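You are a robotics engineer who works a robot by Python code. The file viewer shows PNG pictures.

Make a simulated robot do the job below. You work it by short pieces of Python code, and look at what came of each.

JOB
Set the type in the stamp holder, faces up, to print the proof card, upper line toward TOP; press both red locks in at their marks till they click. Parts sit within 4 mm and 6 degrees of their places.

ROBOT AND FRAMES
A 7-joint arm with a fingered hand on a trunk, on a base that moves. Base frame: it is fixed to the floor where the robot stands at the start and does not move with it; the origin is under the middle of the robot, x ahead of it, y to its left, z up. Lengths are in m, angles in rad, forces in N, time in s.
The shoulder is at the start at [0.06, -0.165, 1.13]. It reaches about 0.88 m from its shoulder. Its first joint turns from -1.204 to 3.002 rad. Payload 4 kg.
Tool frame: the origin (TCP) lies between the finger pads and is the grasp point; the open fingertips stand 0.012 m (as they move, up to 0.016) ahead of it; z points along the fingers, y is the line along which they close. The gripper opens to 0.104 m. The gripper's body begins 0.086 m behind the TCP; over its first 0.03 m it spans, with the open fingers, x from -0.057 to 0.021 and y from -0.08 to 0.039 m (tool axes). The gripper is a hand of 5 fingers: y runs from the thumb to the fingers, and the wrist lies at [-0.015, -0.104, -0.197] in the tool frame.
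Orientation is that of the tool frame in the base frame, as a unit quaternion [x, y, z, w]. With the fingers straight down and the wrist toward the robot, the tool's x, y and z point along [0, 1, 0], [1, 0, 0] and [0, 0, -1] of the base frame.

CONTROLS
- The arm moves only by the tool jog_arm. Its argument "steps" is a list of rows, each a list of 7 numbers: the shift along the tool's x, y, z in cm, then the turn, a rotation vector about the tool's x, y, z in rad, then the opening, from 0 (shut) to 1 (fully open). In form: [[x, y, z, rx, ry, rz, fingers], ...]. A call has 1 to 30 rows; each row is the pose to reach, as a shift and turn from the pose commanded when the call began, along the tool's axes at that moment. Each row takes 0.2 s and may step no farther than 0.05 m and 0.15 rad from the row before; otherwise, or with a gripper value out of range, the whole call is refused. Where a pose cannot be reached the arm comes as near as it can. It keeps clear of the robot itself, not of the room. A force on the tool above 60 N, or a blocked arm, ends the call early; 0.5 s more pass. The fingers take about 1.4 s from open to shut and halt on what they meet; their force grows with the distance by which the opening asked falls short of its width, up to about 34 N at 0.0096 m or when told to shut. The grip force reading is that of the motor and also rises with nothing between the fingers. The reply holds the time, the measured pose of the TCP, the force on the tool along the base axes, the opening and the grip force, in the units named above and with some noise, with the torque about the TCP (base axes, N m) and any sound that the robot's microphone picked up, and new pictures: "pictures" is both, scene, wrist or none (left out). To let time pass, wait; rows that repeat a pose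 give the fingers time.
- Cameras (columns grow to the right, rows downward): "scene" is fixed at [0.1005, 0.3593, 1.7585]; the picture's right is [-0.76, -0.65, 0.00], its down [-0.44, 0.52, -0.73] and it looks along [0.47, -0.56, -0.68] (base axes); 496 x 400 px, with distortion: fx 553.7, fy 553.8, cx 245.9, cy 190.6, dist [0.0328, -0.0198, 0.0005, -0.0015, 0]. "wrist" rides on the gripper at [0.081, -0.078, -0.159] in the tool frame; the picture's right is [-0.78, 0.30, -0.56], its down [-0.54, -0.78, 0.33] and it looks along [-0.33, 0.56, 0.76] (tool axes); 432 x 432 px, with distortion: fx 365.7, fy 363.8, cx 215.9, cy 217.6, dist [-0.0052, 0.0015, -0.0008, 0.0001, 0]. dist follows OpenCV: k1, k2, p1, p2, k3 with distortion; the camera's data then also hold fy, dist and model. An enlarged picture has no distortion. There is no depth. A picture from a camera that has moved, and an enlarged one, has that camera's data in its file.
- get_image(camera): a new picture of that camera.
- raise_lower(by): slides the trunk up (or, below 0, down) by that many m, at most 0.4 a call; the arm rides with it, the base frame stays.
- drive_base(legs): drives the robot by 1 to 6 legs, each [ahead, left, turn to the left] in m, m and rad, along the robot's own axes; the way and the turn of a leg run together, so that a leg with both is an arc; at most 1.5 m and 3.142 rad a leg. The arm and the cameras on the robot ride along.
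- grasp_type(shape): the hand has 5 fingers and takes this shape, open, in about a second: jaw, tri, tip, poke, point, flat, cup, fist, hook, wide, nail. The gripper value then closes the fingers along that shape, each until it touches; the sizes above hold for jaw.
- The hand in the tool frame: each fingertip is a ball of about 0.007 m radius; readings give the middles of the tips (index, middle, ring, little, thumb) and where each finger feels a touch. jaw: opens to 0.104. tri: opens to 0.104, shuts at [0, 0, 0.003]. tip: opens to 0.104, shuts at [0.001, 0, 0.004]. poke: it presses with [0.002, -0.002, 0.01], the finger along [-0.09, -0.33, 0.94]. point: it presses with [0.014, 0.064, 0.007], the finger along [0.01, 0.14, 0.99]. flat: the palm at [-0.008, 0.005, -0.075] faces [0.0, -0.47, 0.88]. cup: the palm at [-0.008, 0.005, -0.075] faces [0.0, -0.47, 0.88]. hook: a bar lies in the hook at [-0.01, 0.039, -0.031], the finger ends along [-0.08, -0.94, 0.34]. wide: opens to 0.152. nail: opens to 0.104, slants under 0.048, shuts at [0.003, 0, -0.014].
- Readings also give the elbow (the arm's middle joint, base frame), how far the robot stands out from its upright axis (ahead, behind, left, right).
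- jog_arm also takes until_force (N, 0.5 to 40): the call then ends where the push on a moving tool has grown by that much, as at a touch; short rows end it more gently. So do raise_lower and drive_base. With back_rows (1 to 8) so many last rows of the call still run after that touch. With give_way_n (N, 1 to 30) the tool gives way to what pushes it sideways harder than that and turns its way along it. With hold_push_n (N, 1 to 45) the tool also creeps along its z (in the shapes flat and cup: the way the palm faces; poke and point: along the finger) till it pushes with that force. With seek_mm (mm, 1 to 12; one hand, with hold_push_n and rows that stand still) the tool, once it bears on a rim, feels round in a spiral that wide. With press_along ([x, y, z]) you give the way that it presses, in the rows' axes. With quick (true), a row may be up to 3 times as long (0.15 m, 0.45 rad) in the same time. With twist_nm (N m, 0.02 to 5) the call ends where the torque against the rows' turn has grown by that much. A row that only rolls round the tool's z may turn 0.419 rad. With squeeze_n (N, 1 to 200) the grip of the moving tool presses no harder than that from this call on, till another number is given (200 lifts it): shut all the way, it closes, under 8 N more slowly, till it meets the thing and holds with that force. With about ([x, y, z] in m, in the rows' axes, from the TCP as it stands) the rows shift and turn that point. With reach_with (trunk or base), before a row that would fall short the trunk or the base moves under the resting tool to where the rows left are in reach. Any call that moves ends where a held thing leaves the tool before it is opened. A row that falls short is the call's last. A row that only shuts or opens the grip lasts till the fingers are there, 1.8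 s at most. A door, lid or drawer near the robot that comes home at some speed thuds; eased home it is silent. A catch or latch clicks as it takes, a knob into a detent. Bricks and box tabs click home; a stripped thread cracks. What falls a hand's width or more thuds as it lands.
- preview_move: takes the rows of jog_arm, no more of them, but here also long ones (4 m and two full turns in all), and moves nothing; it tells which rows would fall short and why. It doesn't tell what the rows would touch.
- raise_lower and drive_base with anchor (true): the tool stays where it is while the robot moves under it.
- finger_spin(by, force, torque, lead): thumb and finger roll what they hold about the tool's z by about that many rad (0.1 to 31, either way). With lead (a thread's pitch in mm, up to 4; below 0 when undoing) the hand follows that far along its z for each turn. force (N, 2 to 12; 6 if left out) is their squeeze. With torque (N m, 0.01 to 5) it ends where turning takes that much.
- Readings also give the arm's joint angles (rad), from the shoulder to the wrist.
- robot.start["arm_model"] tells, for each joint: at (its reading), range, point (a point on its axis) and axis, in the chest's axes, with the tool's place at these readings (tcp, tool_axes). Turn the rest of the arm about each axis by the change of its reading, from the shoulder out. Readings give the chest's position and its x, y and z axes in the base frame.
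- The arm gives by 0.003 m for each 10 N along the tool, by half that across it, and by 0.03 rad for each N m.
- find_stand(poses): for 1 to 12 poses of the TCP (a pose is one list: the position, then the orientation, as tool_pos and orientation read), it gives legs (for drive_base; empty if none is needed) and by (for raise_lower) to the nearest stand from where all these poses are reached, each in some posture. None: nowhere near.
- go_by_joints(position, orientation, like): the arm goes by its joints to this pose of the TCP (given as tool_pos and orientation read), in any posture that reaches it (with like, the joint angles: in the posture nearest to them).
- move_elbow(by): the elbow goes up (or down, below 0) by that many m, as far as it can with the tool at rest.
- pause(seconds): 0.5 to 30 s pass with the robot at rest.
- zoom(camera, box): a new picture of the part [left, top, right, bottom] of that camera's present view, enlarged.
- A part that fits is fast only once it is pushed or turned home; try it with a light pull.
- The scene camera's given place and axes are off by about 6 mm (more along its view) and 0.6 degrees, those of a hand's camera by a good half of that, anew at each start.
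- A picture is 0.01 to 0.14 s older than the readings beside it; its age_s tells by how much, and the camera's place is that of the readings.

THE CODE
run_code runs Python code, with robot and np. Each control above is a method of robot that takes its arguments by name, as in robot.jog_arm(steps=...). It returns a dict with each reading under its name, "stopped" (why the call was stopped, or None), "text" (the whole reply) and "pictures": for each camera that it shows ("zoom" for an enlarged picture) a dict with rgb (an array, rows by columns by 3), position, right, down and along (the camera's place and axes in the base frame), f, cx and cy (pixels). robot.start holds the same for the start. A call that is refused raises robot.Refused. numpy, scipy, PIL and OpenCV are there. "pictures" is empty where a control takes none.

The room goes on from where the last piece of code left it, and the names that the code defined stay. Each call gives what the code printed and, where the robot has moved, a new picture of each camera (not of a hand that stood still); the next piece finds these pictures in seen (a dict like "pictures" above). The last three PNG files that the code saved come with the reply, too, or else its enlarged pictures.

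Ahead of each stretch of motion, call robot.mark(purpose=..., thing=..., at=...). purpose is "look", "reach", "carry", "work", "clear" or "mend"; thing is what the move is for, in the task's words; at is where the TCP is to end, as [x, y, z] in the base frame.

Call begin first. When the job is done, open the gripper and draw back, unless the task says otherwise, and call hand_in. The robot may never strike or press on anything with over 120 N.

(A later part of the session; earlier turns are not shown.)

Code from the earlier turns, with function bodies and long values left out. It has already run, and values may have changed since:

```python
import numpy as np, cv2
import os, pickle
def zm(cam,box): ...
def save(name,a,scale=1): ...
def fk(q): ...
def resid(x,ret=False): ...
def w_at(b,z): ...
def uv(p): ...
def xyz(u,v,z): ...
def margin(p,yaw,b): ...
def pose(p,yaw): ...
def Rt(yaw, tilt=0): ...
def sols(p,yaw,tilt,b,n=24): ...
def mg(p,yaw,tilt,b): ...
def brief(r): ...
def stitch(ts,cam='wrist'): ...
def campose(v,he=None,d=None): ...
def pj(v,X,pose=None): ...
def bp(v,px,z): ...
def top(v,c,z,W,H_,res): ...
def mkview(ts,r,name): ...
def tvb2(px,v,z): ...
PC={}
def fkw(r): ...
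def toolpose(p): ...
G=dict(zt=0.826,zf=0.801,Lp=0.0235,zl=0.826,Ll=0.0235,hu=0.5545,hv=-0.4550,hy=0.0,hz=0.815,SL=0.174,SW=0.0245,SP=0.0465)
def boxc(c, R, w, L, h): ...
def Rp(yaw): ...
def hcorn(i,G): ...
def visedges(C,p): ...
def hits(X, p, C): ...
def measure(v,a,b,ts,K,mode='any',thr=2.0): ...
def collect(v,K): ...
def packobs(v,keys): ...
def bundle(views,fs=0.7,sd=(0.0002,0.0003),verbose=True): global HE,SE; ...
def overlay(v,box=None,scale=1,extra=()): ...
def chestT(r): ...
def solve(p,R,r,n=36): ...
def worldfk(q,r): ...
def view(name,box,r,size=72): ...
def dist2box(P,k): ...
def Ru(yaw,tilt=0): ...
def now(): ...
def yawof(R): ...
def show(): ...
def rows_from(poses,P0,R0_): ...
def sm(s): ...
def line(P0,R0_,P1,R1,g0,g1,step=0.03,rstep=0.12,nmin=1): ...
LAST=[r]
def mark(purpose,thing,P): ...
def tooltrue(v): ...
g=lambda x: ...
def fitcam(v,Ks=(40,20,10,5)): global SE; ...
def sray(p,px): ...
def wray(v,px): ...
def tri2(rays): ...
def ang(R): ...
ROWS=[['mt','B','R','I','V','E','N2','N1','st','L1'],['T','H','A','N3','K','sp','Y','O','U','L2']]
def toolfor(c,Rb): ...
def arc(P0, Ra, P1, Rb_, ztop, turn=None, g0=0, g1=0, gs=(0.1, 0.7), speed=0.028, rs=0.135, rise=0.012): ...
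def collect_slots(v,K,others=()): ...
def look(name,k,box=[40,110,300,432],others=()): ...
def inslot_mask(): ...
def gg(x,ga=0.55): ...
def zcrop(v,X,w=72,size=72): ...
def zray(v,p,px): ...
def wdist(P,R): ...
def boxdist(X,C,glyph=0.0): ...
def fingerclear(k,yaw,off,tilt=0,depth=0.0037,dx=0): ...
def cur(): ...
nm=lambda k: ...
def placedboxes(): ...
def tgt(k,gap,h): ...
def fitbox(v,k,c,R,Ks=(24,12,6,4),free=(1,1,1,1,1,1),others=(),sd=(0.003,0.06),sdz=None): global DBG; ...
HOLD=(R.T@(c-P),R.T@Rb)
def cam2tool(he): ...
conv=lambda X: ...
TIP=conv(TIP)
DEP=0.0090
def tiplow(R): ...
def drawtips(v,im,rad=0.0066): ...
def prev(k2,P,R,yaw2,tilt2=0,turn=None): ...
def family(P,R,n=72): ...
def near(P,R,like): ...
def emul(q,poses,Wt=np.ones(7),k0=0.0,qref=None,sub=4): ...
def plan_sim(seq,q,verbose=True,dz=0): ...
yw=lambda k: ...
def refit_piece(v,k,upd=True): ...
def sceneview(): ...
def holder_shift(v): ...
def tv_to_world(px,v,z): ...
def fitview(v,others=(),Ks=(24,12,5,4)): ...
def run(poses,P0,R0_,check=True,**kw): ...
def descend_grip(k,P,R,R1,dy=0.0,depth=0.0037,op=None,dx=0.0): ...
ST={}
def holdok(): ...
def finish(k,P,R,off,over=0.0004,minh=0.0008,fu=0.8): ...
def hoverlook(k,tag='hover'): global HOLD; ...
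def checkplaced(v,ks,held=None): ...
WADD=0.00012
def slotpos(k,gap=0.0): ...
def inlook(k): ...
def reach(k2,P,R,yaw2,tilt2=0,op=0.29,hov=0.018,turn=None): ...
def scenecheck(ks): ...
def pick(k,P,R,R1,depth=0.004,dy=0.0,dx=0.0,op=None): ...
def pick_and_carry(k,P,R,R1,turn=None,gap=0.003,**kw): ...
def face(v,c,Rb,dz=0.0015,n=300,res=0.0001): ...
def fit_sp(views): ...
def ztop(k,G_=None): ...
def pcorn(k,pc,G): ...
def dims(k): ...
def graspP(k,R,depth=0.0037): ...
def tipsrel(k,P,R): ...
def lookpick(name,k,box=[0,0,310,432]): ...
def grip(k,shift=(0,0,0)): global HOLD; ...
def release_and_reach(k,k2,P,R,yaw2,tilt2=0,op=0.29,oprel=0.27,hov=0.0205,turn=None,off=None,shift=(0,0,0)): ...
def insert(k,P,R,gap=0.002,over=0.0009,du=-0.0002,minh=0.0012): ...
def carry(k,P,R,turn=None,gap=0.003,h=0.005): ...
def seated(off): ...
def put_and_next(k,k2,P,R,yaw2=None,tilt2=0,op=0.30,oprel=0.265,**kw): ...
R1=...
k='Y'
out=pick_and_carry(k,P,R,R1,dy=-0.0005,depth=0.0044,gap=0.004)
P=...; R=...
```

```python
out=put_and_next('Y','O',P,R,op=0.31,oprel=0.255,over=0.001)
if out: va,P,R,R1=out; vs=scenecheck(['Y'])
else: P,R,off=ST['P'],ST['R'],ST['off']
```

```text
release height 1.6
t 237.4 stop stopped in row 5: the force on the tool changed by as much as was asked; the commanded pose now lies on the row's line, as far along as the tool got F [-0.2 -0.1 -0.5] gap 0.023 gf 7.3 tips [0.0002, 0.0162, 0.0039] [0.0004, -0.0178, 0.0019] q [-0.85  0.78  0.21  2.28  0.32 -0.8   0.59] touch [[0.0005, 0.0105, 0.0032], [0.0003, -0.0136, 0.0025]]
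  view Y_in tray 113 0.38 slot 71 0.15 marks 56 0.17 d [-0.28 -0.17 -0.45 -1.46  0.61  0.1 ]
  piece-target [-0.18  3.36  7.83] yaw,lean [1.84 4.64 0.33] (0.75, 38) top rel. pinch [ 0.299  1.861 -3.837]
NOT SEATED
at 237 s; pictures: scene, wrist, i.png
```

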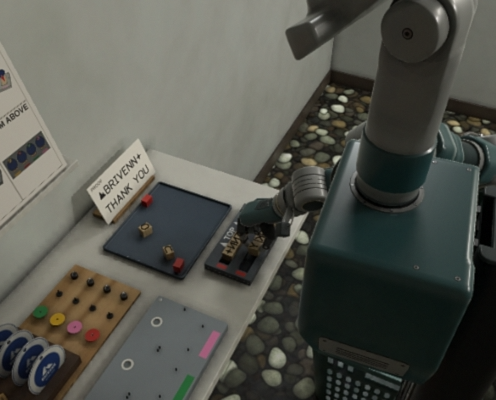

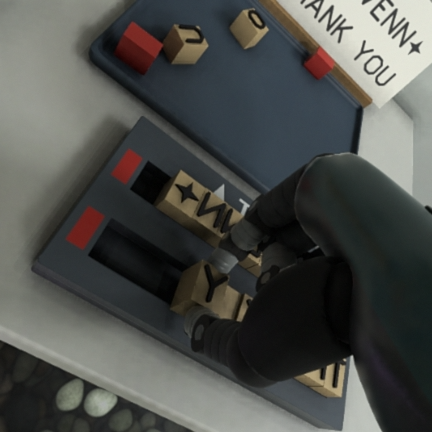

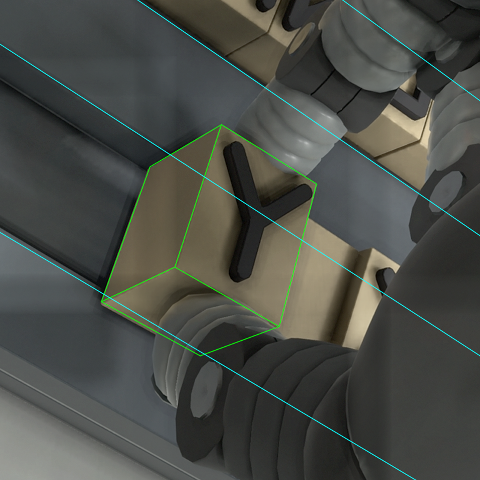

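```python
v=ST['v']; P,R=tooltrue(v)
c,Rb,q=fitbox(v,k,P+R@HOLD[0],R@HOLD[1],Ks=(24,16,8,6,6),sd=(0.003,0.1),sdz=0.0006,others=placedboxes()); ct,Rg=tgt(k,0,0)
print((c-ct)*1000,ang(Rb)-ang(Rg),q,(R.T@(c-P)-TIP)*1000,DBG)
C=boxc(c,Rb,*dims(k)); print('bottom corners rel. rim',(C[4:]-[ct[0],0,G['hz']])[:,[0,2]]*1000)
save('a.png',gg(overlay(v,None,1,[C])[1480:2030,950:1500],0.6),1.6)
save('b.png',g(zm('scene',[228,225,278,265])['rgb']),1.5)
```

```text
[-0.605  3.747  8.697] [1.54 5.86 0.16] (0.9, 46) [ 0.712  1.46  -4.705] {(0, 1): array([-3.2,  0.9,  0.7, -2.3,  1.1,  0.9,  0.6, -2. , -2.1, -1.9, -1.1, -1.4, -1.3,  1.3]), (7, 4): array([0.2, 0.4, 0.5]), (1, 2): array([ 0.6, -0.8,  1.5,  1.1]), (0, 4): array([-0.7, -0.5, -0.6, -0.5, -0.5, -0.7, -0.5, -0.7, -0.3,  2.2, -0.3,  2.1,  1.3,  1.9]), (1, 5): array([ 0.1, -0.1, -0.1, -0.2, -0.3]), (3, 0): array([ 0.4, -1. ,  1.2,  1.2,  2.1]), (2, 3): array([ 0.9,  0.8, -0.4, -0.6, -0.3, -1.2, -1. , -1. ,  1. ,  1. ,  1.1,  1.1,  1.1]), (4, 5): array([0.4, 0.3, 0.4])}
bottom corners rel. rim [[-14.91    1.034]
 [  8.87   -1.414]
 [  9.46   -1.422]
 [-14.32    1.026]]
at 237 s; pictures: a.png, b.png
```

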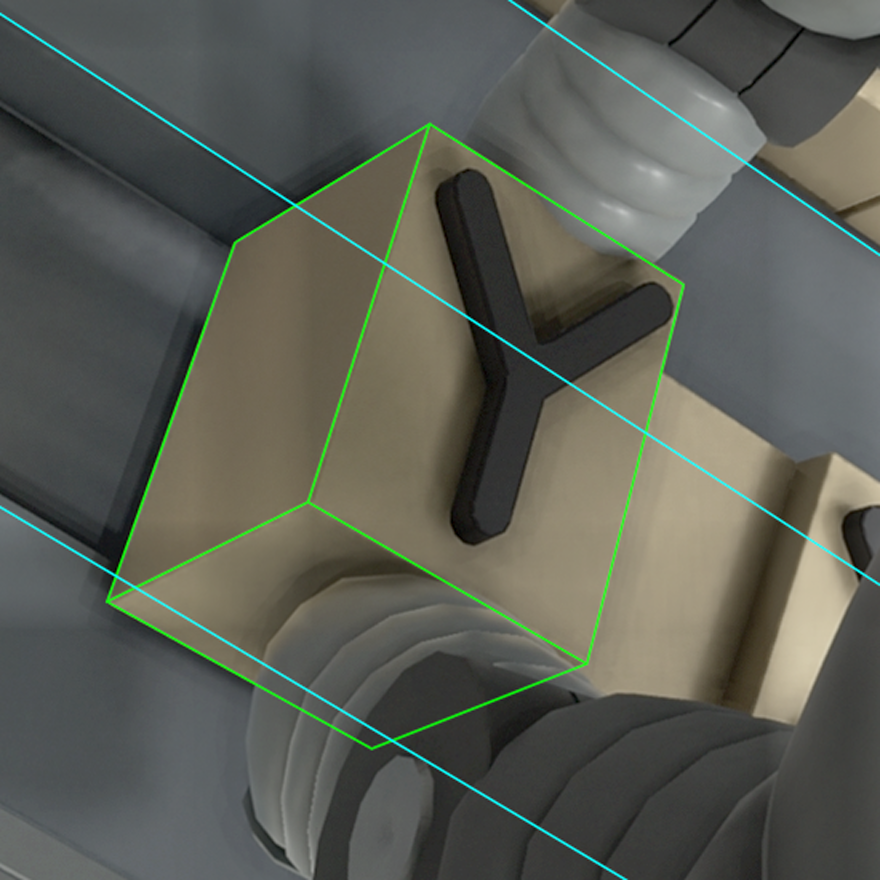

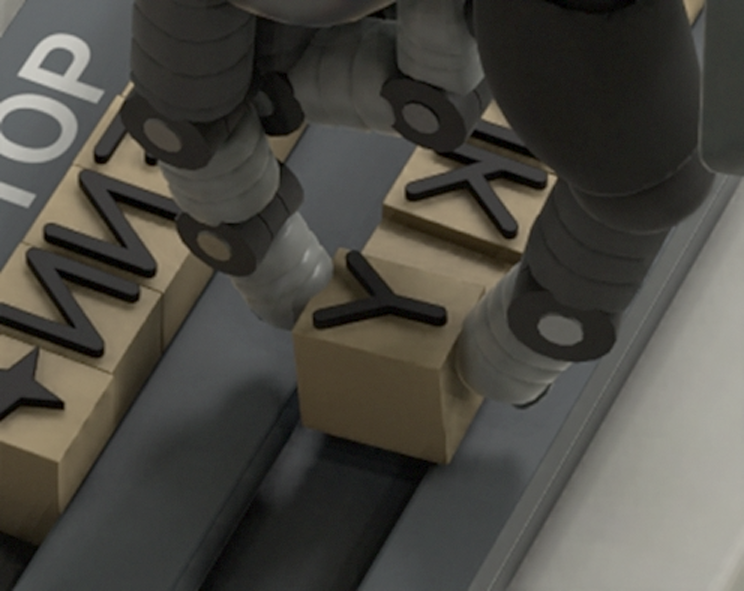

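```python
def tiplow(R): return max(-(R@(TIP+[0,y,0]))[2] for y in (0.019,-0.021))+0.0085
c,Rb,q=fitbox(v,k,c-[0,0,0.0007],Rb,Ks=(8,6,6),sd=(0.003,0.1),sdz=0.0001,others=placedboxes()); print((c-ct)*1000,ang(Rb)-ang(Rg),q)
HOLD=(R.T@(c-P),R.T@Rb)
ct1,Rg=tgt(k,0.0025,DEP+0.0028); P1,R1=toolfor(ct1,Rg)
mark('mend',nm(k),P1)
r=run([(P+[0,0,0.003],R,0),(P1,R1,0)],P,R)
vh,P,R=hoverlook(k,'rehover')
```

```text
[-0.272  3.471  8.054] [1.66 5.92 0.2 ] (0.99, 37)
t 238.2 stop None F [-0.3  0.5 -0.6] gap 0.023 gf 7.0 tips [0.0002, 0.0162, 0.0039] [0.0004, -0.0178, 0.0019] q [-0.9   0.67  0.23  2.29  0.21 -0.7   0.59] touch [[0.0002, 0.0109, 0.0029], [0.0002, -0.0133, 0.0025]]
  view Y_rehover tray 152 0.47 slot 67 0.13 marks 54 0.19 d [ 0.2   0.38 -0.77 -0.64  0.44 -1.18]
  piece-target [-2.26  3.15 10.59] yaw,lean [-0.47  0.2  -0.48] (0.45, 54) top rel. pinch [ 0.394  1.754 -4.096]
at 238 s; pictures: scene, wrist, a.png
```

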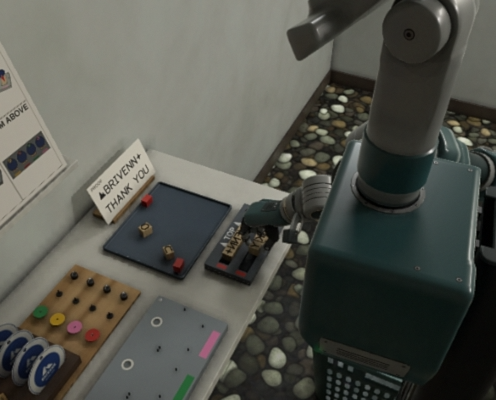

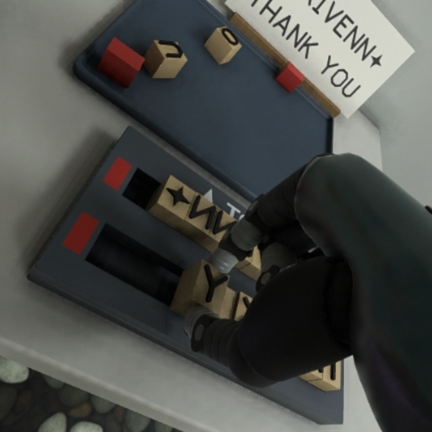

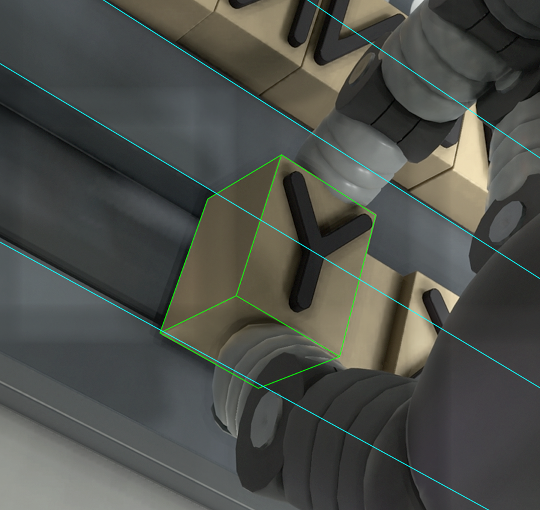

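```python
def insert(k,P,R,gap=0.002,over=0.0009,du=0.0,minh=0.0012):
    c0=P+R@HOLD[0]; ct,Rg=tgt(k,0,0); Pf,R1=toolfor(ct,Rg); e=c0[0]-ct[0]; du=du+(0.27*e if e<0 else 0.1*e)
    h=max(minh,G['hz']+0.001+tiplow(R1)-Pf[2]); hn=c0[2]-ct[2]
    pts=[tgt(k,gap,max(DEP+0.0018,hn-0.0012)),tgt(k,gap,DEP-0.0005),tgt(k,gap,max(h+0.001,DEP-0.003)),tgt(k,gap*0.8,max(h+0.0005,(DEP-0.003+h)/2)),tgt(k,gap*0.3,h+0.0003),tgt(k,-over,h)]
    ps=[(toolfor(c+[du,0,0],Rg)[0],R1,0) for c,Rg in pts]; print('  release height',round(h*1000,1))
    r=run(ps,P,R,until_force=2.5)
    return inlook(k)
mark('carry',nm(k),toolfor(*tgt(k,0,0.003))[0])
out=put_and_next('Y','O',P,R,op=0.31,oprel=0.265,over=0.001)
if out: va,P,R,R1=out; vs=scenecheck(['Y'])
else: P,R,off=ST['P'],ST['R'],ST['off']
```

```text
release height 4.5
t 239.9 stop None F [-0.   1.4  0.9] gap 0.023 gf 7.3 tips [0.0002, 0.0162, 0.0039] [0.0004, -0.0178, 0.0019] q [-0.89  0.68  0.22  2.27  0.21 -0.68  0.58] touch [[0.0, 0.0104, 0.0032], [0.0004, -0.0135, 0.003]]
  view Y_in tray 152 0.48 slot 71 0.14 marks 56 0.26 d [-0.36 -0.45  0.07 -1.95 -0.65 -0.57]
  piece-target [ 0.22 -0.99  4.83] yaw,lean [ 0.65 -0.68 -1.3 ] (0.44, 40) top rel. pinch [ 0.317  1.891 -4.076]
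NOT SEATED
at 240 s; pictures: scene, wrist, i.png
```

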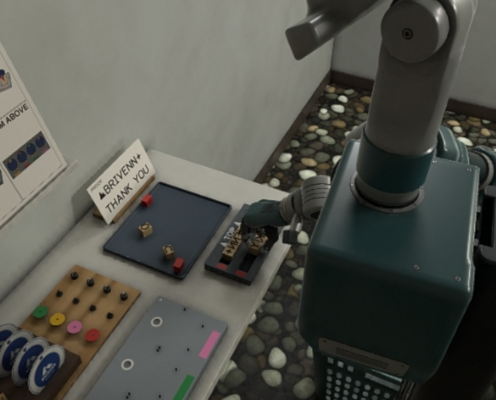

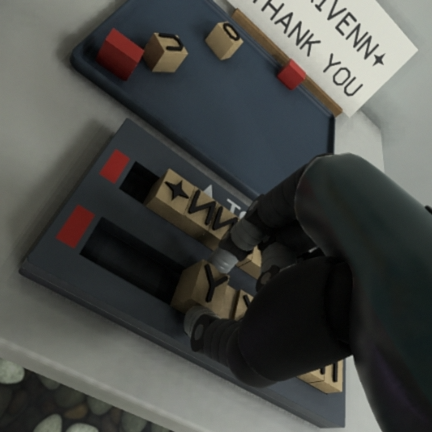

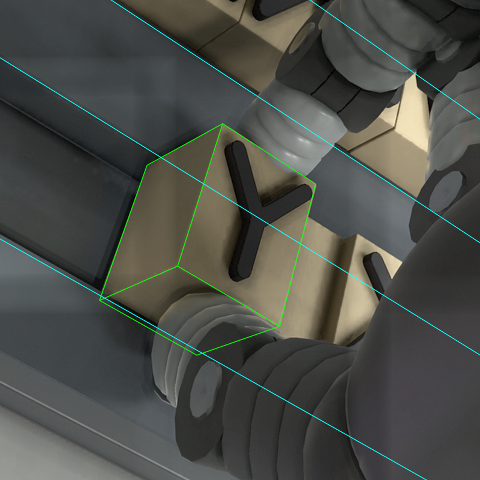

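```python
out=release_and_reach('Y','O',P,R,yw('O'),op=0.31,oprel=0.265)
if out: va,P,R,R1=out; vs=scenecheck(['Y'])
save('b.png',g(zm('scene',[205,200,290,280])['rgb']))
```

```text
t 240.6 stop None F [ 0.7  0.5 -1.5] gap 0.0246 gf 0.1 tips [0.0, 0.0181, 0.0043] [0.0, -0.0197, 0.0021] q [-0.89  0.68  0.22  2.27  0.21 -0.68  0.58] touch []
t 244.3 stop None F [0.2 0.5 0.4] gap 0.0306 gf 0.3 tips [-0.0002, 0.0233, 0.0038] [0.0003, -0.0231, 0.0033] q [ 0.57  0.83 -0.62  1.29  1.52 -1.12 -1.07] touch []
  view O_above tray 73 0.36 d [ 0.4  -0.25  0.01  1.13  0.01 -1.23]
   piece moved [0.04 0.02] -0.2 (0.48, 81)
   tips in piece frame [-0.4 23.2 17.9] [ -0.8 -23.2  18.4] yaw err 0.12
    Y [-0.28  0.15] -0.29 (0.17, 63)
at 244 s; pictures: scene, wrist, a.png, b.png
```

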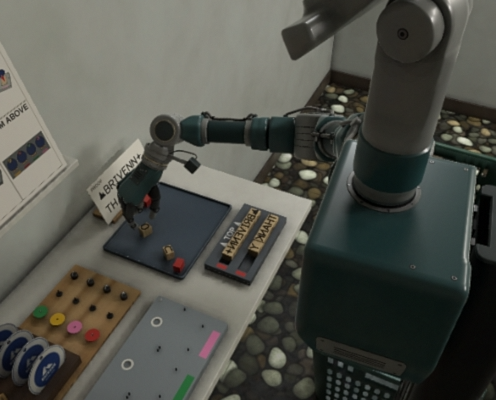

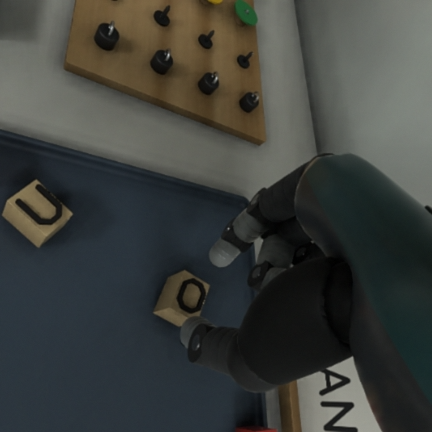

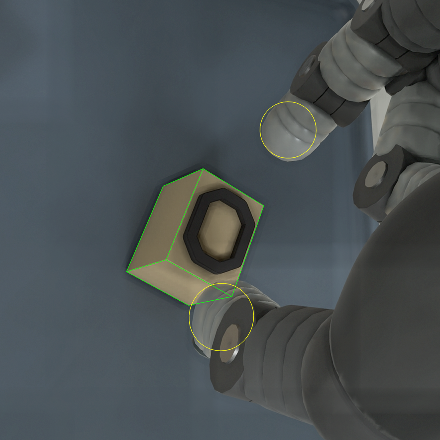

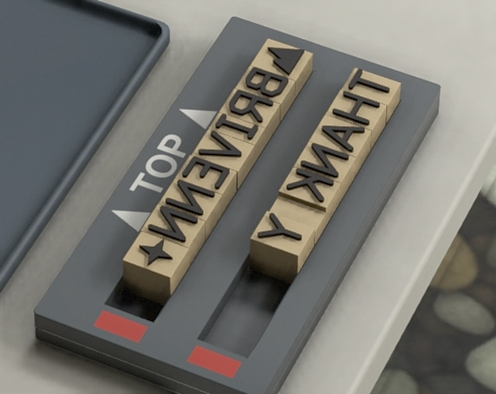

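```python
def approach(k,P,R,gap=0.0025,h=0.0018):
    c0=P+R@HOLD[0]; ct,Rg=tgt(k,0,0); e=c0-ct
    if e[2]-DEP<0.0032 and abs(e[0])<0.0012: return None
    c1,Rg=tgt(k,gap,DEP+h); c1[0]+=0.15*e[0]; P1,R1=toolfor(c1,Rg)
    run([(P1,R1,0)],P,R,check=False); return hoverlook(k,'near')
k='O'
out=pick_and_carry(k,P,R,R1,dy=-0.0005,depth=0.0042,gap=0.004)
if out:
    vh,P,R=out; out=approach(k,P,R)
    if out: vh,P,R=out
else: P,R=ST['P'],ST['R']
```

```text
t 245.7 stop None F [-0.4 -0.6 -0.3] gap 0.0306 gf 0.1 tips [-0.0002, 0.0233, 0.0038] [0.0003, -0.0231, 0.0033] q [ 0.56  0.8  -0.62  1.23  1.52 -1.09 -1.12] touch []
  view O_down tray 76 0.38 d [-0.97  0.14  0.12 -0.16  0.72 -1.68]
   height error 1.2
grip gap 0.0197 6.4 F [0.31, -0.26, 0.29] tips [0.0011, 0.0152, 0.0039] [-0.0005, -0.0194, 0.0032] touch [[0.0006, 0.0102, 0.0027], None, None, None, [-0.0004, -0.0126, 0.0028]]
  view O_held tray 29 0.54 d [-0.94  0.19  0.27  0.72  0.38 -0.21]
  piece [ 767.624 -379.713  825.479] [69.05  0.38 -0.45] (0.41, 78) was [ 767.896 -379.554] 67.5 top rel. pinch [-0.23   0.13  -5.519]
t 250.9 stop None F [-0.   0.3 -0.7] gap 0.02 gf 7.4 tips [0.0011, 0.0152, 0.0039] [-0.0005, -0.0194, 0.0032] q [-0.78  1.02  0.    2.34  0.12 -0.92  1.01] touch [[0.0006, 0.011, 0.004], [0.0001, -0.0128, 0.0034]]
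  view O_hover tray 60 0.46 slot 69 0.18 marks 59 0.16 d [-0.04 -0.41  1.53 -0.85 -0.66  0.58]
  piece-target [ 1.45  4.99 17.43] yaw,lean [-0.74  0.84 -0.29] (0.41, 58) top rel. pinch [-0.104  0.017 -5.504]
t 251.6 stop None F [ 0.4  0.1 -0.5] gap 0.0207 gf 7.1 tips [0.0011, 0.0152, 0.0039] [0.0009, -0.0183, 0.0024] q [-0.79  1.   -0.01  2.32  0.08 -0.89  1.  ] touch [[0.0018, 0.0104, 0.0039], [0.0016, -0.0125, 0.0026]]
  view O_near tray 59 0.36 slot 61 0.19 marks 56 0.15 d [ 0.39  0.23  0.45 -1.53 -1.09 -0.65]
  piece-target [0.35 3.72 9.89] yaw,lean [-1.05  0.27 -0.2 ] (0.34, 44) top rel. pinch [ 0.144  0.215 -5.509]
at 252 s; pictures: scene, wrist, g.png, a.png
```

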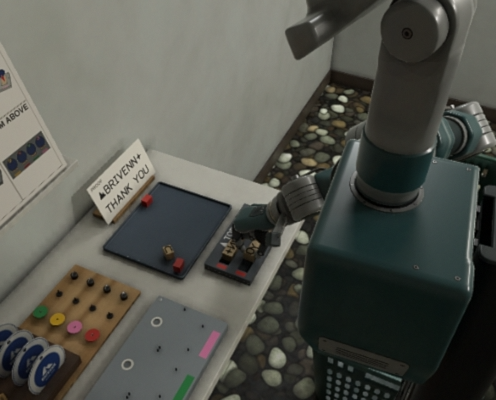

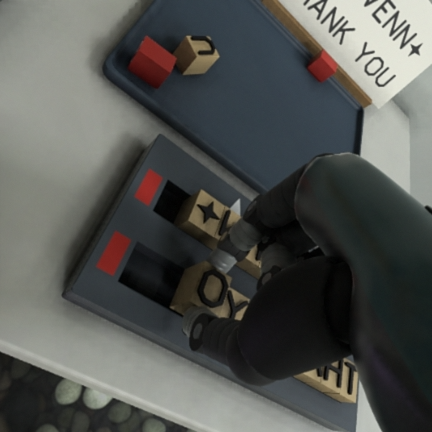

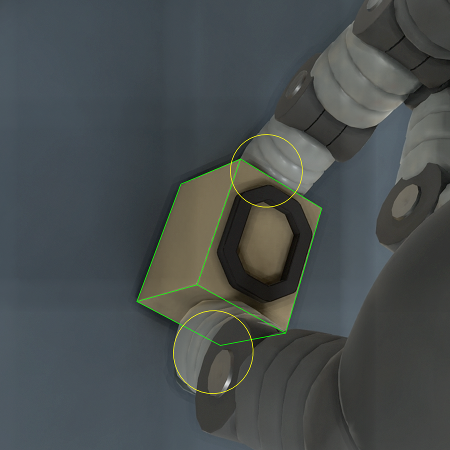

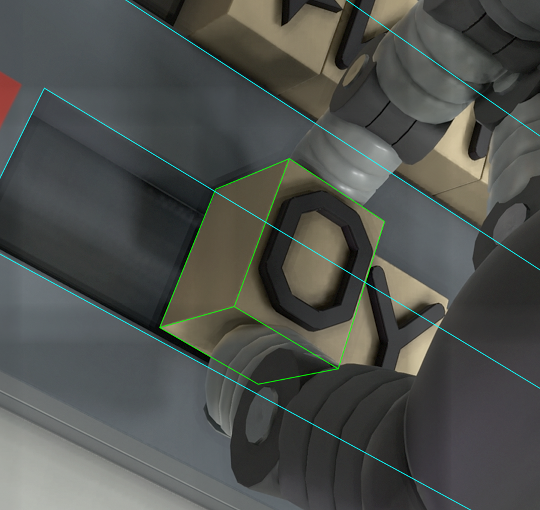

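```python
def insert(k,P,R,gap=0.002,over=0.0009,du=0.0,minh=0.0012):
    c0=P+R@HOLD[0]; ct,Rg=tgt(k,0,0); Pf,R1=toolfor(ct,Rg); e=c0[0]-ct[0]; du=du+(0.27*e if e<0 else 0.1*e)
    h=max(minh,G['hz']+0.001+tiplow(R1)-Pf[2]); hn=c0[2]-ct[2]
    h1=max(min(hn,DEP+0.0018) if abs(e)<0.0008 else DEP+0.0018,hn-0.0012)
    pts=[tgt(k,gap,h1),tgt(k,gap,DEP-0.0005),tgt(k,gap,max(h+0.001,DEP-0.003)),tgt(k,gap*0.8,max(h+0.0005,(DEP-0.003+h)/2)),tgt(k,gap*0.3,h+0.0003),tgt(k,-over,h)]
    ps=[(toolfor(c+[du,0,0],Rg)[0],R1,0) for c,Rg in pts]; print('  release height',round(h*1000,1))
    r=run(ps,P,R,until_force=2.5)
    return inlook(k)
out=put_and_next('O','U',P,R,op=0.285,oprel=0.26,over=0.001)
if out:
    va,P,R,R1=out; vs=scenecheck(['O']); print(LAST[0]['elbow'])
    Q=emul(LAST[0]['joint angles'],arc(P,R,slotpos('U')[0]+[0,0,0.015],Ru(0),0.862)); print(np.array(Q)[[8,14,-1]],worldfk(Q[-1],LAST[0])[2][3])
else: P,R,off=ST['P'],ST['R'],ST['off']
```

```text
release height 3.5
t 253.3 stop None F [-0.3  1.5 -0.3] gap 0.0206 gf 7.4 tips [0.0011, 0.0152, 0.0039] [0.0009, -0.0183, 0.0024] q [-0.81  1.    0.    2.3   0.07 -0.84  1.  ] touch [[0.0008, 0.0107, 0.0035], [0.0008, -0.013, 0.003]]
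  view O_in tray 58 0.33 slot 62 0.19 marks 56 0.17 d [ 1.08 -0.4  -0.79 -1.28  0.51  0.07]
  piece-target [ 0.49 -0.48  3.55] yaw,lean [-0.17 -0.08 -1.49] (0.31, 31) top rel. pinch [ 0.418  0.239 -5.511]
t 254.6 stop None F [ 0.6  0.8 -1.1] gap 0.0264 gf 0.0 tips [0.0005, 0.0208, 0.0038] [-0.0003, -0.0214, 0.0026] q [-0.81  1.    0.    2.29  0.07 -0.84  1.  ] touch []
t 259.5 stop None F [ 0.5 -0.2 -0.5] gap 0.0282 gf 0.0 tips [0.0002, 0.0222, 0.004] [-0.0003, -0.0214, 0.0026] q [ 0.76  0.7  -0.87  1.2   1.54 -1.78 -2.05] touch []
  view U_above tray 78 0.38 slot 41 0.30 marks 66 0.15 d [-0.03  0.3  -0.2   0.36 -1.03 -0.53]
   piece moved [0.05 0.05] 0.42 (0.24, 76)
   tips in piece frame [ 0.3 21.6 14.9] [  0.8 -22.   16.4] yaw err -0.08
    O [-0.06 -0.14] -0.18 (0.23, 44)
[0.5933, -0.3592, 1.0916]
[[ 0.23   1.113 -0.569  1.772  1.664 -1.069 -1.177]
 [-0.325  1.433 -0.403  2.15   0.846 -0.429  0.232]
 [-0.766  0.99  -0.033  2.34   0.089 -0.906  1.003]] [ 0.176 -0.61   1.132]
at 259 s; pictures: scene, wrist, i.png, a.png, b.png
```

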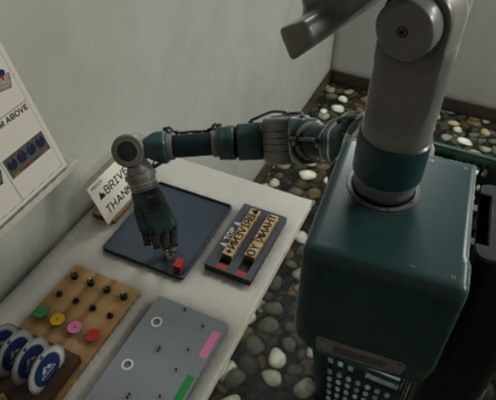

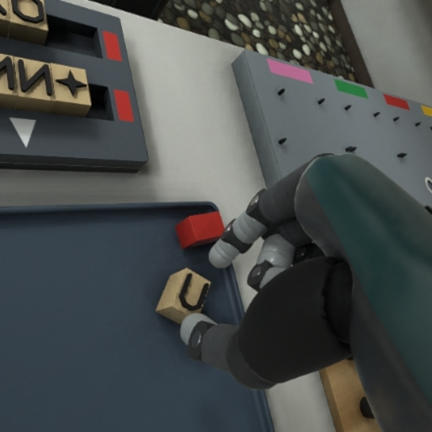

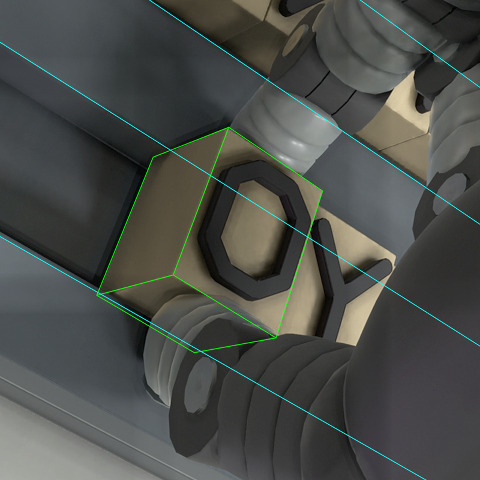

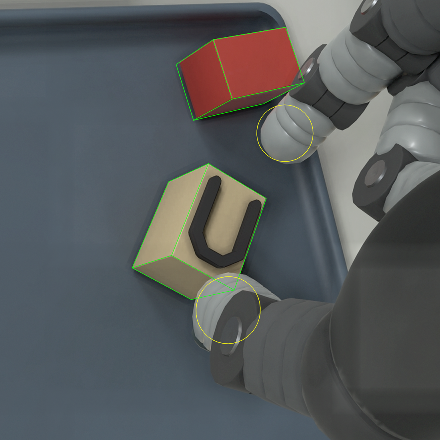

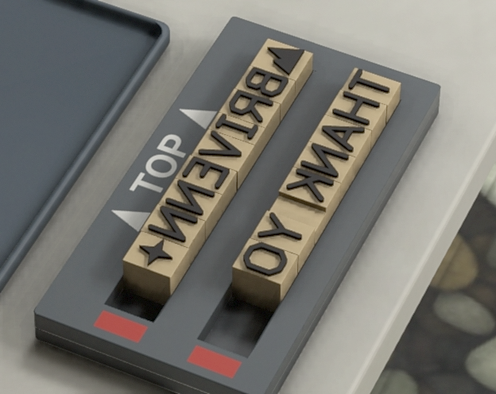

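```python
k='U'
out=pick_and_carry(k,P,R,R1,dy=-0.0018,dx=-0.0015,depth=0.004,gap=0.004)
if out:
    vh,P,R=out; out=approach(k,P,R)
    if out: vh,P,R=out
else: P,R=ST['P'],ST['R']
```

```text
t 261.4 stop None F [-0.2 -0.  -0.1] gap 0.0282 gf 0.1 tips [0.0002, 0.0222, 0.004] [-0.0003, -0.0214, 0.0026] q [ 0.74  0.68 -0.87  1.16  1.52 -1.75 -2.1 ] touch []
  view U_down tray 69 0.48 slot 34 0.17 marks 66 0.20 d [-0.26  0.81  0.37  0.53  0.24 -0.92]
   height error -0.39
grip gap 0.0217 7.0 F [-0.04, 0.22, -0.03] tips [0.0, 0.0159, 0.0038] [-0.0004, -0.0179, 0.0028] touch [[-0.0002, 0.0119, 0.0044], None, None, None, [0.0004, -0.0118, 0.0026]]
  view U_held tray 29 0.54 slot 35 0.26 marks 66 0.12 d [-0.14  0.69  0.53  0.14 -0.23 -1.12]
  piece [ 684.513 -343.862  825.535] [144.72   0.35   0.4 ] (0.44, 73) was [ 684.242 -344.024] 143.4 top rel. pinch [-0.874  1.443 -3.263]
t 268.3 stop None F [0.4 0.2 0. ] gap 0.0204 gf 6.8 tips [0.0, 0.0168, 0.004] [0.0012, -0.0183, 0.0026] q [-0.7   1.09 -0.16  2.36 -0.   -0.96  1.17] touch [[-0.0003, 0.0123, 0.0049], [0.001, -0.0123, 0.0036]]
  view U_hover tray 24 0.39 slot 49 0.13 marks 49 0.14 d [ 1.29 -0.24  0.39 -1.43  0.61  0.03]
  piece-target [-0.81  5.16 12.84] yaw,lean [-2.45  1.89  0.18] (0.26, 34) top rel. pinch [-0.099  1.831 -3.271]
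t 268.9 stop None F [ 0.1 -0.7 -1.5] gap 0.0204 gf 6.9 tips [0.0, 0.0168, 0.004] [0.0012, -0.0183, 0.0026] q [-0.76  1.1  -0.13  2.34 -0.04 -0.88  1.18] touch [[0.0007, 0.0118, 0.0044], [0.0008, -0.0114, 0.0025]]
  view U_near tray 24 0.39 slot 52 0.11 marks 49 0.15 d [ 0.55  0.25  0.68 -2.47  0.02 -2.25]
  piece-target [-0.21  2.11 11.27] yaw,lean [-0.37  0.49 -0.27] (0.19, 33) top rel. pinch [-0.113  1.87  -3.267]
at 269 s; pictures: scene, wrist, g.png, a.png
```

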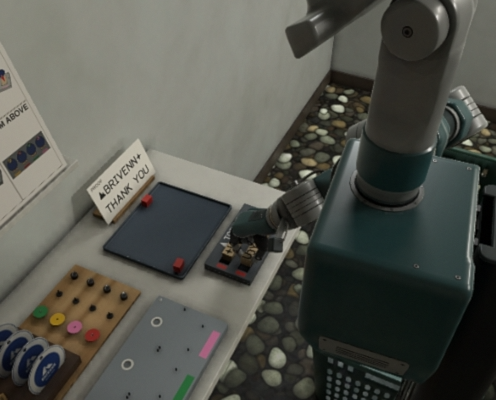

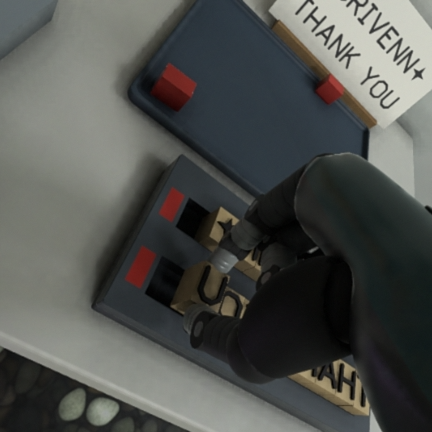

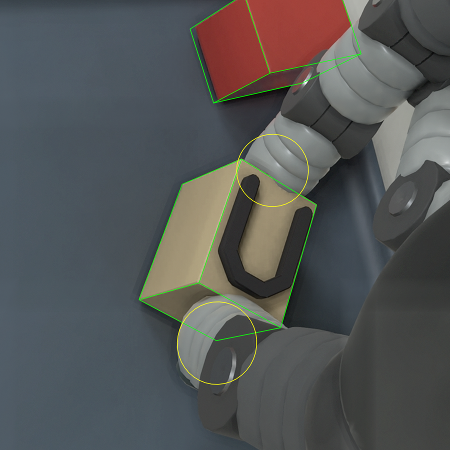

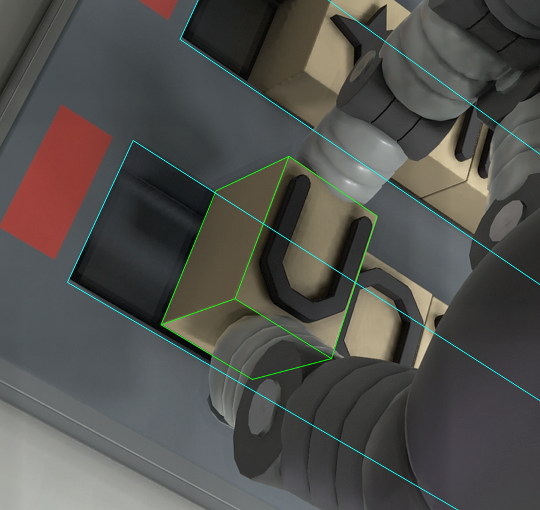

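```python
out=put_and_next('U','L2',P,R,op=0.31,oprel=0.26,over=0.0012)
if out:
    va,P,R,R1=out; vs=scenecheck(['U','st']); print(LAST[0]['elbow'])
    for j in ('L1','L2'):
        i=0 if j=='L1' else 1; print(j,'free length',(G['SL']-sum(PC[a][3]+WADD for a in ROWS[i][:-1]))*1000,PC[j][3]*1000)
else: P,R,off=ST['P'],ST['R'],ST['off']
```

```text
release height 2.0
t 270.5 stop None F [ 0.1  0.5 -0.8] gap 0.0215 gf 6.5 tips [0.0003, 0.0161, 0.0047] [0.0013, -0.0177, 0.0029] q [-0.75  1.09 -0.15  2.32 -0.06 -0.86  1.18] touch [[0.0011, 0.0121, 0.0041], [0.001, -0.0127, 0.0036]]
  view U_in tray 24 0.41 slot 53 0.14 marks 50 0.16 d [-0.7   1.12  0.56 -1.03 -1.83 -0.94]
  piece-target [ 0.15 -0.51  3.08] yaw,lean [ 0.75  0.01 -0.86] (0.66, 16) top rel. pinch [ 0.025  1.641 -3.266]
t 271.7 stop None F [ 0.  -0.3  0.9] gap 0.0277 gf 0.0 tips [0.0, 0.0197, 0.0036] [0.0013, -0.0206, 0.0036] q [-0.75  1.09 -0.15  2.32 -0.06 -0.86  1.18] touch []
t 275.1 stop None F [0.6 1.2 0.8] gap 0.0289 gf 0.1 tips [0.0006, 0.0229, 0.0036] [-0.0001, -0.0237, 0.0032] q [ 0.5   0.97 -0.81  1.64  1.66 -1.16 -1.29] touch []
  view L2_above tray 37 0.36 slot 3 0.08 marks 11 0.07 d [-0.03  0.06  0.98 -0.71  0.38  0.51]
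   piece moved [0.   0.02] -0.37 (0.41, 82)
   tips in piece frame [ 0.2 23.8 16.3] [  0.9 -22.8  16.6] yaw err -0.02
    U [0.04 0.04] -0.48 (0.27, 42)
    st [-0.1  -0.09] -0.45 (0.12, 51)
[0.5353, -0.453, 1.1081]
L1 free length 17.57119930221157 15.847160266078163
L2 free length 17.48118047149133 15.916670841726908
at 275 s; pictures: scene, wrist, i.png, a.png, b.png
```

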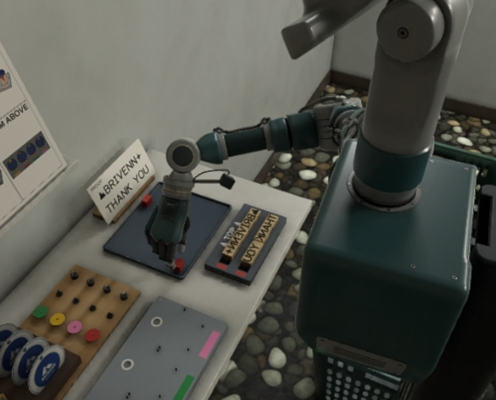

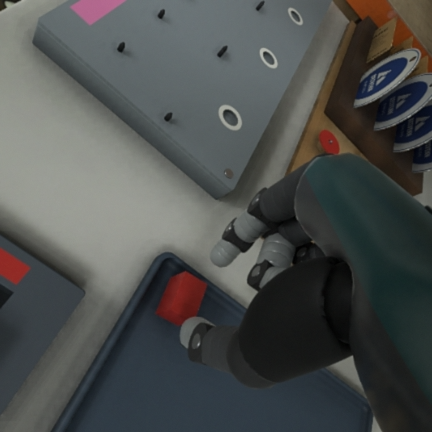

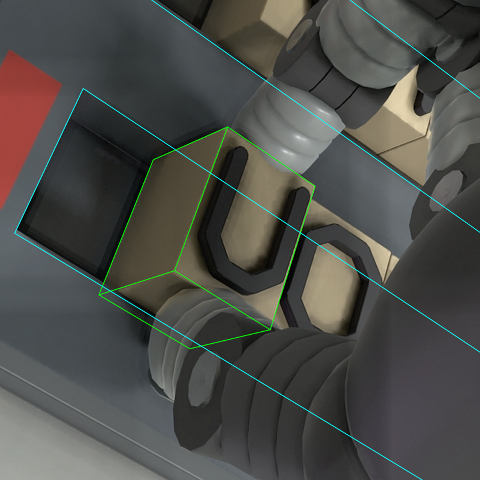

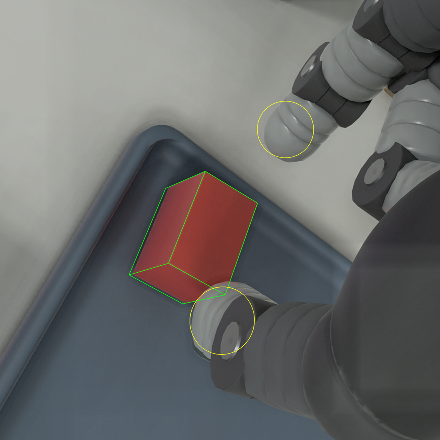

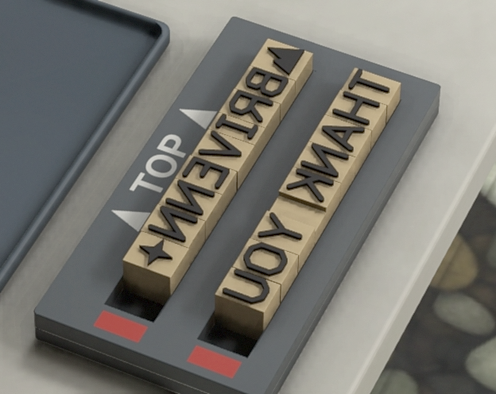

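```python
t=top(vs,(G['hu']+0.005,G['hv']),G['hz']+0.014,1000,520,0.00022); save('a.png',g(np.ascontiguousarray(t[:,::-1])))
C=pcorn('L2',PC['L2'],G)
save('b.png',gg(np.hstack([va['img'][1550:2010,870:1300],overlay(va)[1550:2010,870:1300]]),0.7),1.3)
s=zm('scene',[162,250,196,277]); s2=zm('scene',[130,187,164,214]); save('c.png',gg(np.hstack([s['rgb'],s2['rgb']]),0.7))
c,Rb,q=fitbox(va,'L2',np.array([*PC['L2'][:2],G['zl']]),Rp(PC['L2'][2]),Ks=(20,14),free=(1,1,0,0,0,1)); print(DBG)
```

```text
{(0, 1): array([0.3, 0.4, 0.4, 0.6, 0.6, 0.9, 0.8, 1.1, 1.1, 1.1, 1.2, 1.3, 1.5, 1.7]), (7, 4): array([-4.7, -4.7, -4.6, -4.5, -4.4, -4.5, -4.4, -4.4, -4.3, -4.4, -4.3, -4.3, -4.3, -4.4]), (1, 2): array([-1.1, -0.9, -0.8, -0.7, -0.7, -0.6, -0.6, -0.5, -0.5, -0.4, -0.3, -0.3, -0.4, -0.4]), (0, 4): array([-1. , -0.7, -0.5, -0.4, -0.3, -0.1,  0. ,  0.1,  0.2,  0. , -0.1,  0.2, -0.1]), (1, 5): array([0.3, 0.2, 0.2, 0.3, 0.3, 0.4, 0.3, 0.4, 0.4, 0.4, 0.5, 0.5, 0.6, 0.8]), (3, 7): array([-9.4, -5.4, -1.1,  0.2,  0.2,  0.2, -0.2]), (3, 0): array([-12.2,   1.2,   1.5,   1.7,   1.9,   1.9,   2.1,   1.9,   1.9,   1.6,   1.8,  -1.5]), (2, 3): array([-0.7, -0.7, -0.8, -0.6, -0.5, -0.5, -0.4, -0.3, -0.1, -0.1,  0. ,  0. , -0.3]), (4, 5): array([-6.4, -6.1, -6. , -6. , -5.9, -5.7, -5.7, -5.7, -5.6, -5.5, -5.5, -5.4, -5.3, -5.2])}
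at 275 s; pictures: a.png, b.png, c.png
```

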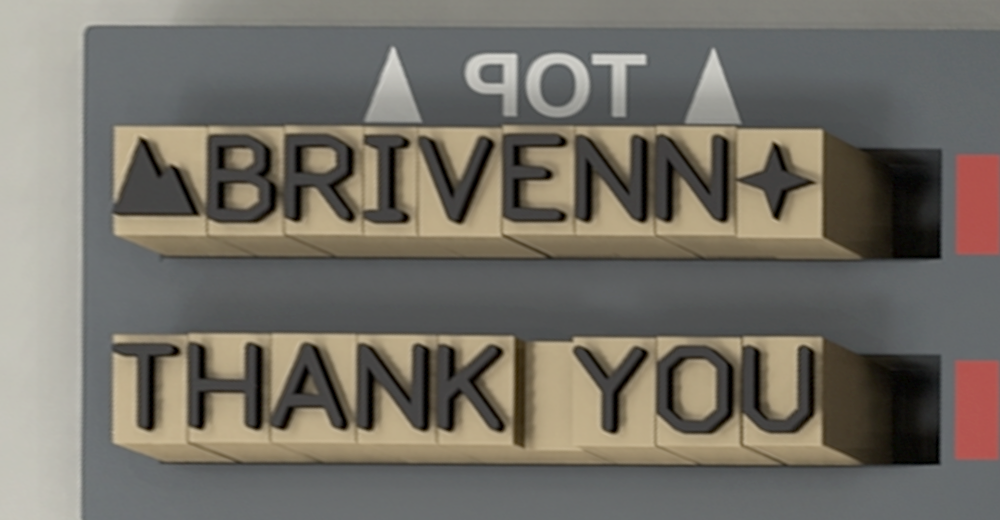

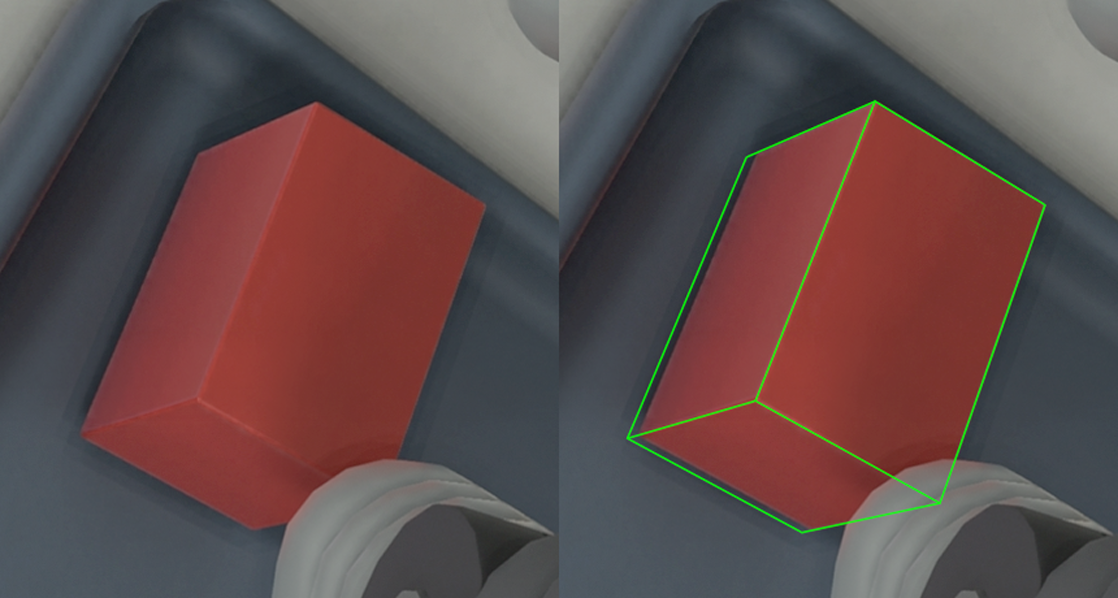

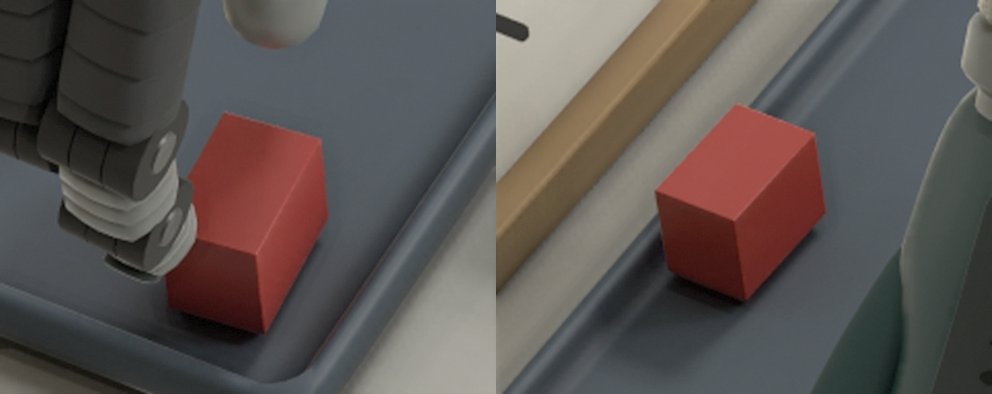

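```python
FOOT=0.0017
def pcorn(k,pc,G):
    zt=ztop(k,G); return boxc(np.array([pc[0],pc[1],zt]),Rp(pc[2]),pc[3],G['Ll'] if k[0]=='L' else G['Lp'],zt-G['zf']-(FOOT if k[0]=='L' else 0))
def dims(k): return (PC[k][3],G['Ll'] if k[0]=='L' else G['Lp'],ztop(k)-G['zf']-(FOOT if k[0]=='L' else 0))
def slotpos(k,gap=0.0):
    i=0 if k in ROWS[0] else 1; j=ROWS[i].index(k); s=sum(PC[a][3]+WADD for a in ROWS[i][:j])+(PC[k][3]+WADD)/2+gap
    R=Rp(G['hy']); c=np.array([G['hu'],G['hv'],G['hz']-DEP+ztop(k)-G['zf']])+R[:,1]*G['SP']*(0.5-i)+R[:,0]*(G['SL']/2-s)
    return c,R
k='L2'; va['d']=np.zeros(6); fitview(va,placedboxes()); P,R=tooltrue(va); tipsrel(k,P,R)
c,Rb,q=fitbox(va,'L2',np.array([*PC['L2'][:2],G['zl']]),Rp(PC['L2'][2]),Ks=(20,10,6),free=(1,1,0,0,0,1)); print(q,c*1000,PC['L2']*1000)
out=pick_and_carry(k,P,R,R1,dy=-0.0005,depth=0.0042,gap=0.004)
if out: vh,P,R=out
else: P,R=ST['P'],ST['R']
```

```text
view L2_above tray 49 0.34 slot 3 0.11 marks 11 0.07 d [-0.03  0.08  0.97 -0.61  0.63  0.71]
   tips in piece frame [ 0.2 23.8 16.3] [  0.9 -22.8  16.6] yaw err -0.01
(0.31, 111) [ 644.939 -322.017  824.971] [ 644.951 -322.019 1682.204   15.917]
t 277.1 stop None F [ 1.1 -0.7 -0.4] gap 0.0289 gf 0.1 tips [0.0006, 0.0229, 0.0036] [-0.0001, -0.0237, 0.0032] q [ 0.48  0.96 -0.82  1.6   1.64 -1.14 -1.32] touch []
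  view L2_down tray 52 0.26 slot 7 0.08 marks 16 0.35 d [ 0.66 -0.07 -0.04 -0.01  0.43 -0.66]
   height error -2.02
grip gap 0.0185 6.6 F None tips [0.0001, 0.0178, 0.0037] [0.0002, -0.0172, 0.0034] touch [[-0.0004, 0.0132, 0.0033], None, None, None, [-0.0002, -0.011, 0.0028]]
  view L2_held slot 7 0.11 marks 15 0.13 d [-0.59  0.62  0.51  0.01  0.19  0.01]
  piece [ 644.99  -322.015  824.959] [96.29  1.05  0.42] (0.48, 86) was [ 644.951 -322.019] 96.4 top rel. pinch [-0.186  2.326 -3.945]
t 282.6 stop None F [ 0.3 -0.2 -0.8] gap 0.019 gf 7.2 tips [-0.0002, 0.0169, 0.0046] [-0.0007, -0.0157, 0.003] q [-0.52  1.21 -0.41  2.37 -0.06 -1.01  1.33] touch [[-0.0003, 0.0132, 0.0039], [0.0006, -0.0111, 0.0027]]
  view L2_hover slot 31 0.15 marks 44 0.10 d [ 1.48  1.09 -0.29  0.27  0.   -0.02]
  piece-target [-1.16  4.35 13.12] yaw,lean [0.55 1.06 1.27] (0.38, 47) top rel. pinch [-0.344  2.332 -3.949]
at 283 s; pictures: scene, wrist, g.png, a.png
```

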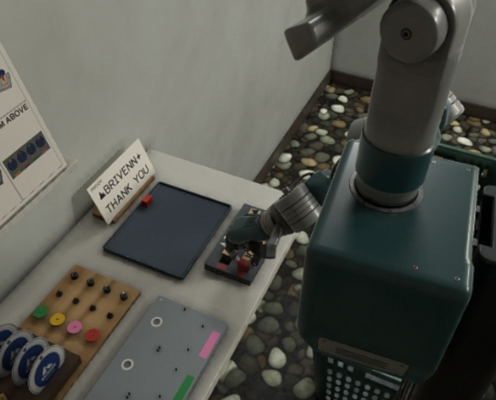

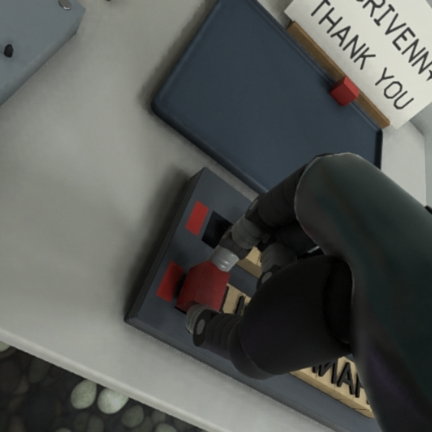

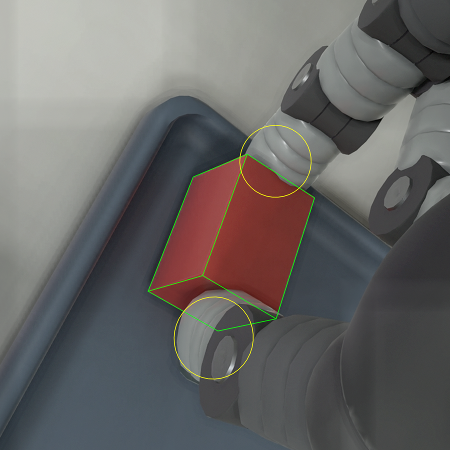

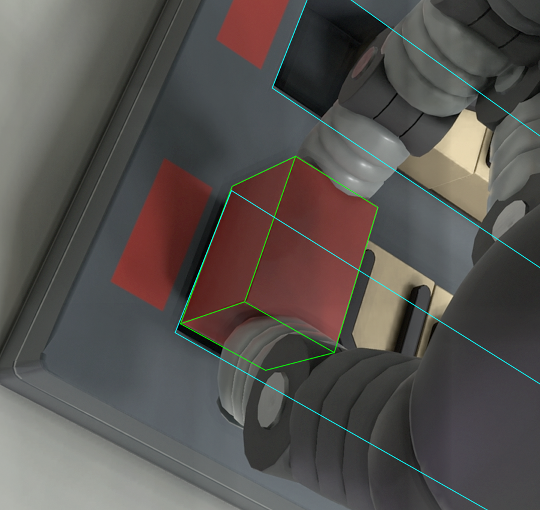

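```python
c0=P+R@HOLD[0]; ct,Rg=tgt(k,0,0); e=c0-ct
c1,Rg=tgt(k,0.0004,DEP+0.0018); c1[0]+=0.15*e[0]; P1,R1=toolfor(c1,Rg)
r=run([(P1+[0,0.0006,0.0012],R1,0),(P1,R1,0)],P,R,until_force=3)
vh,P,R=hoverlook(k,'near')
save('b.png',g(zm('scene',[205,240,260,284])['rgb']))
```

```text
t 283.4 stop None F [-0.3 -0.5  0.7] gap 0.019 gf 7.0 tips [-0.0002, 0.0169, 0.0046] [-0.0007, -0.0157, 0.003] q [-0.57  1.22 -0.38  2.36 -0.1  -0.96  1.38] touch [[-0.0002, 0.0125, 0.0034], [0.0003, -0.0112, 0.0027]]
  view L2_near slot 34 0.11 marks 49 0.12 d [ 0.02 -0.38  0.21 -0.43 -0.05 -0.32]
  piece-target [ 0.03  0.68 10.44] yaw,lean [ 0.29 -0.43  0.06] (0.46, 48) top rel. pinch [-0.363  2.352 -3.967]
at 283 s; pictures: scene, wrist, a.png, b.png
```

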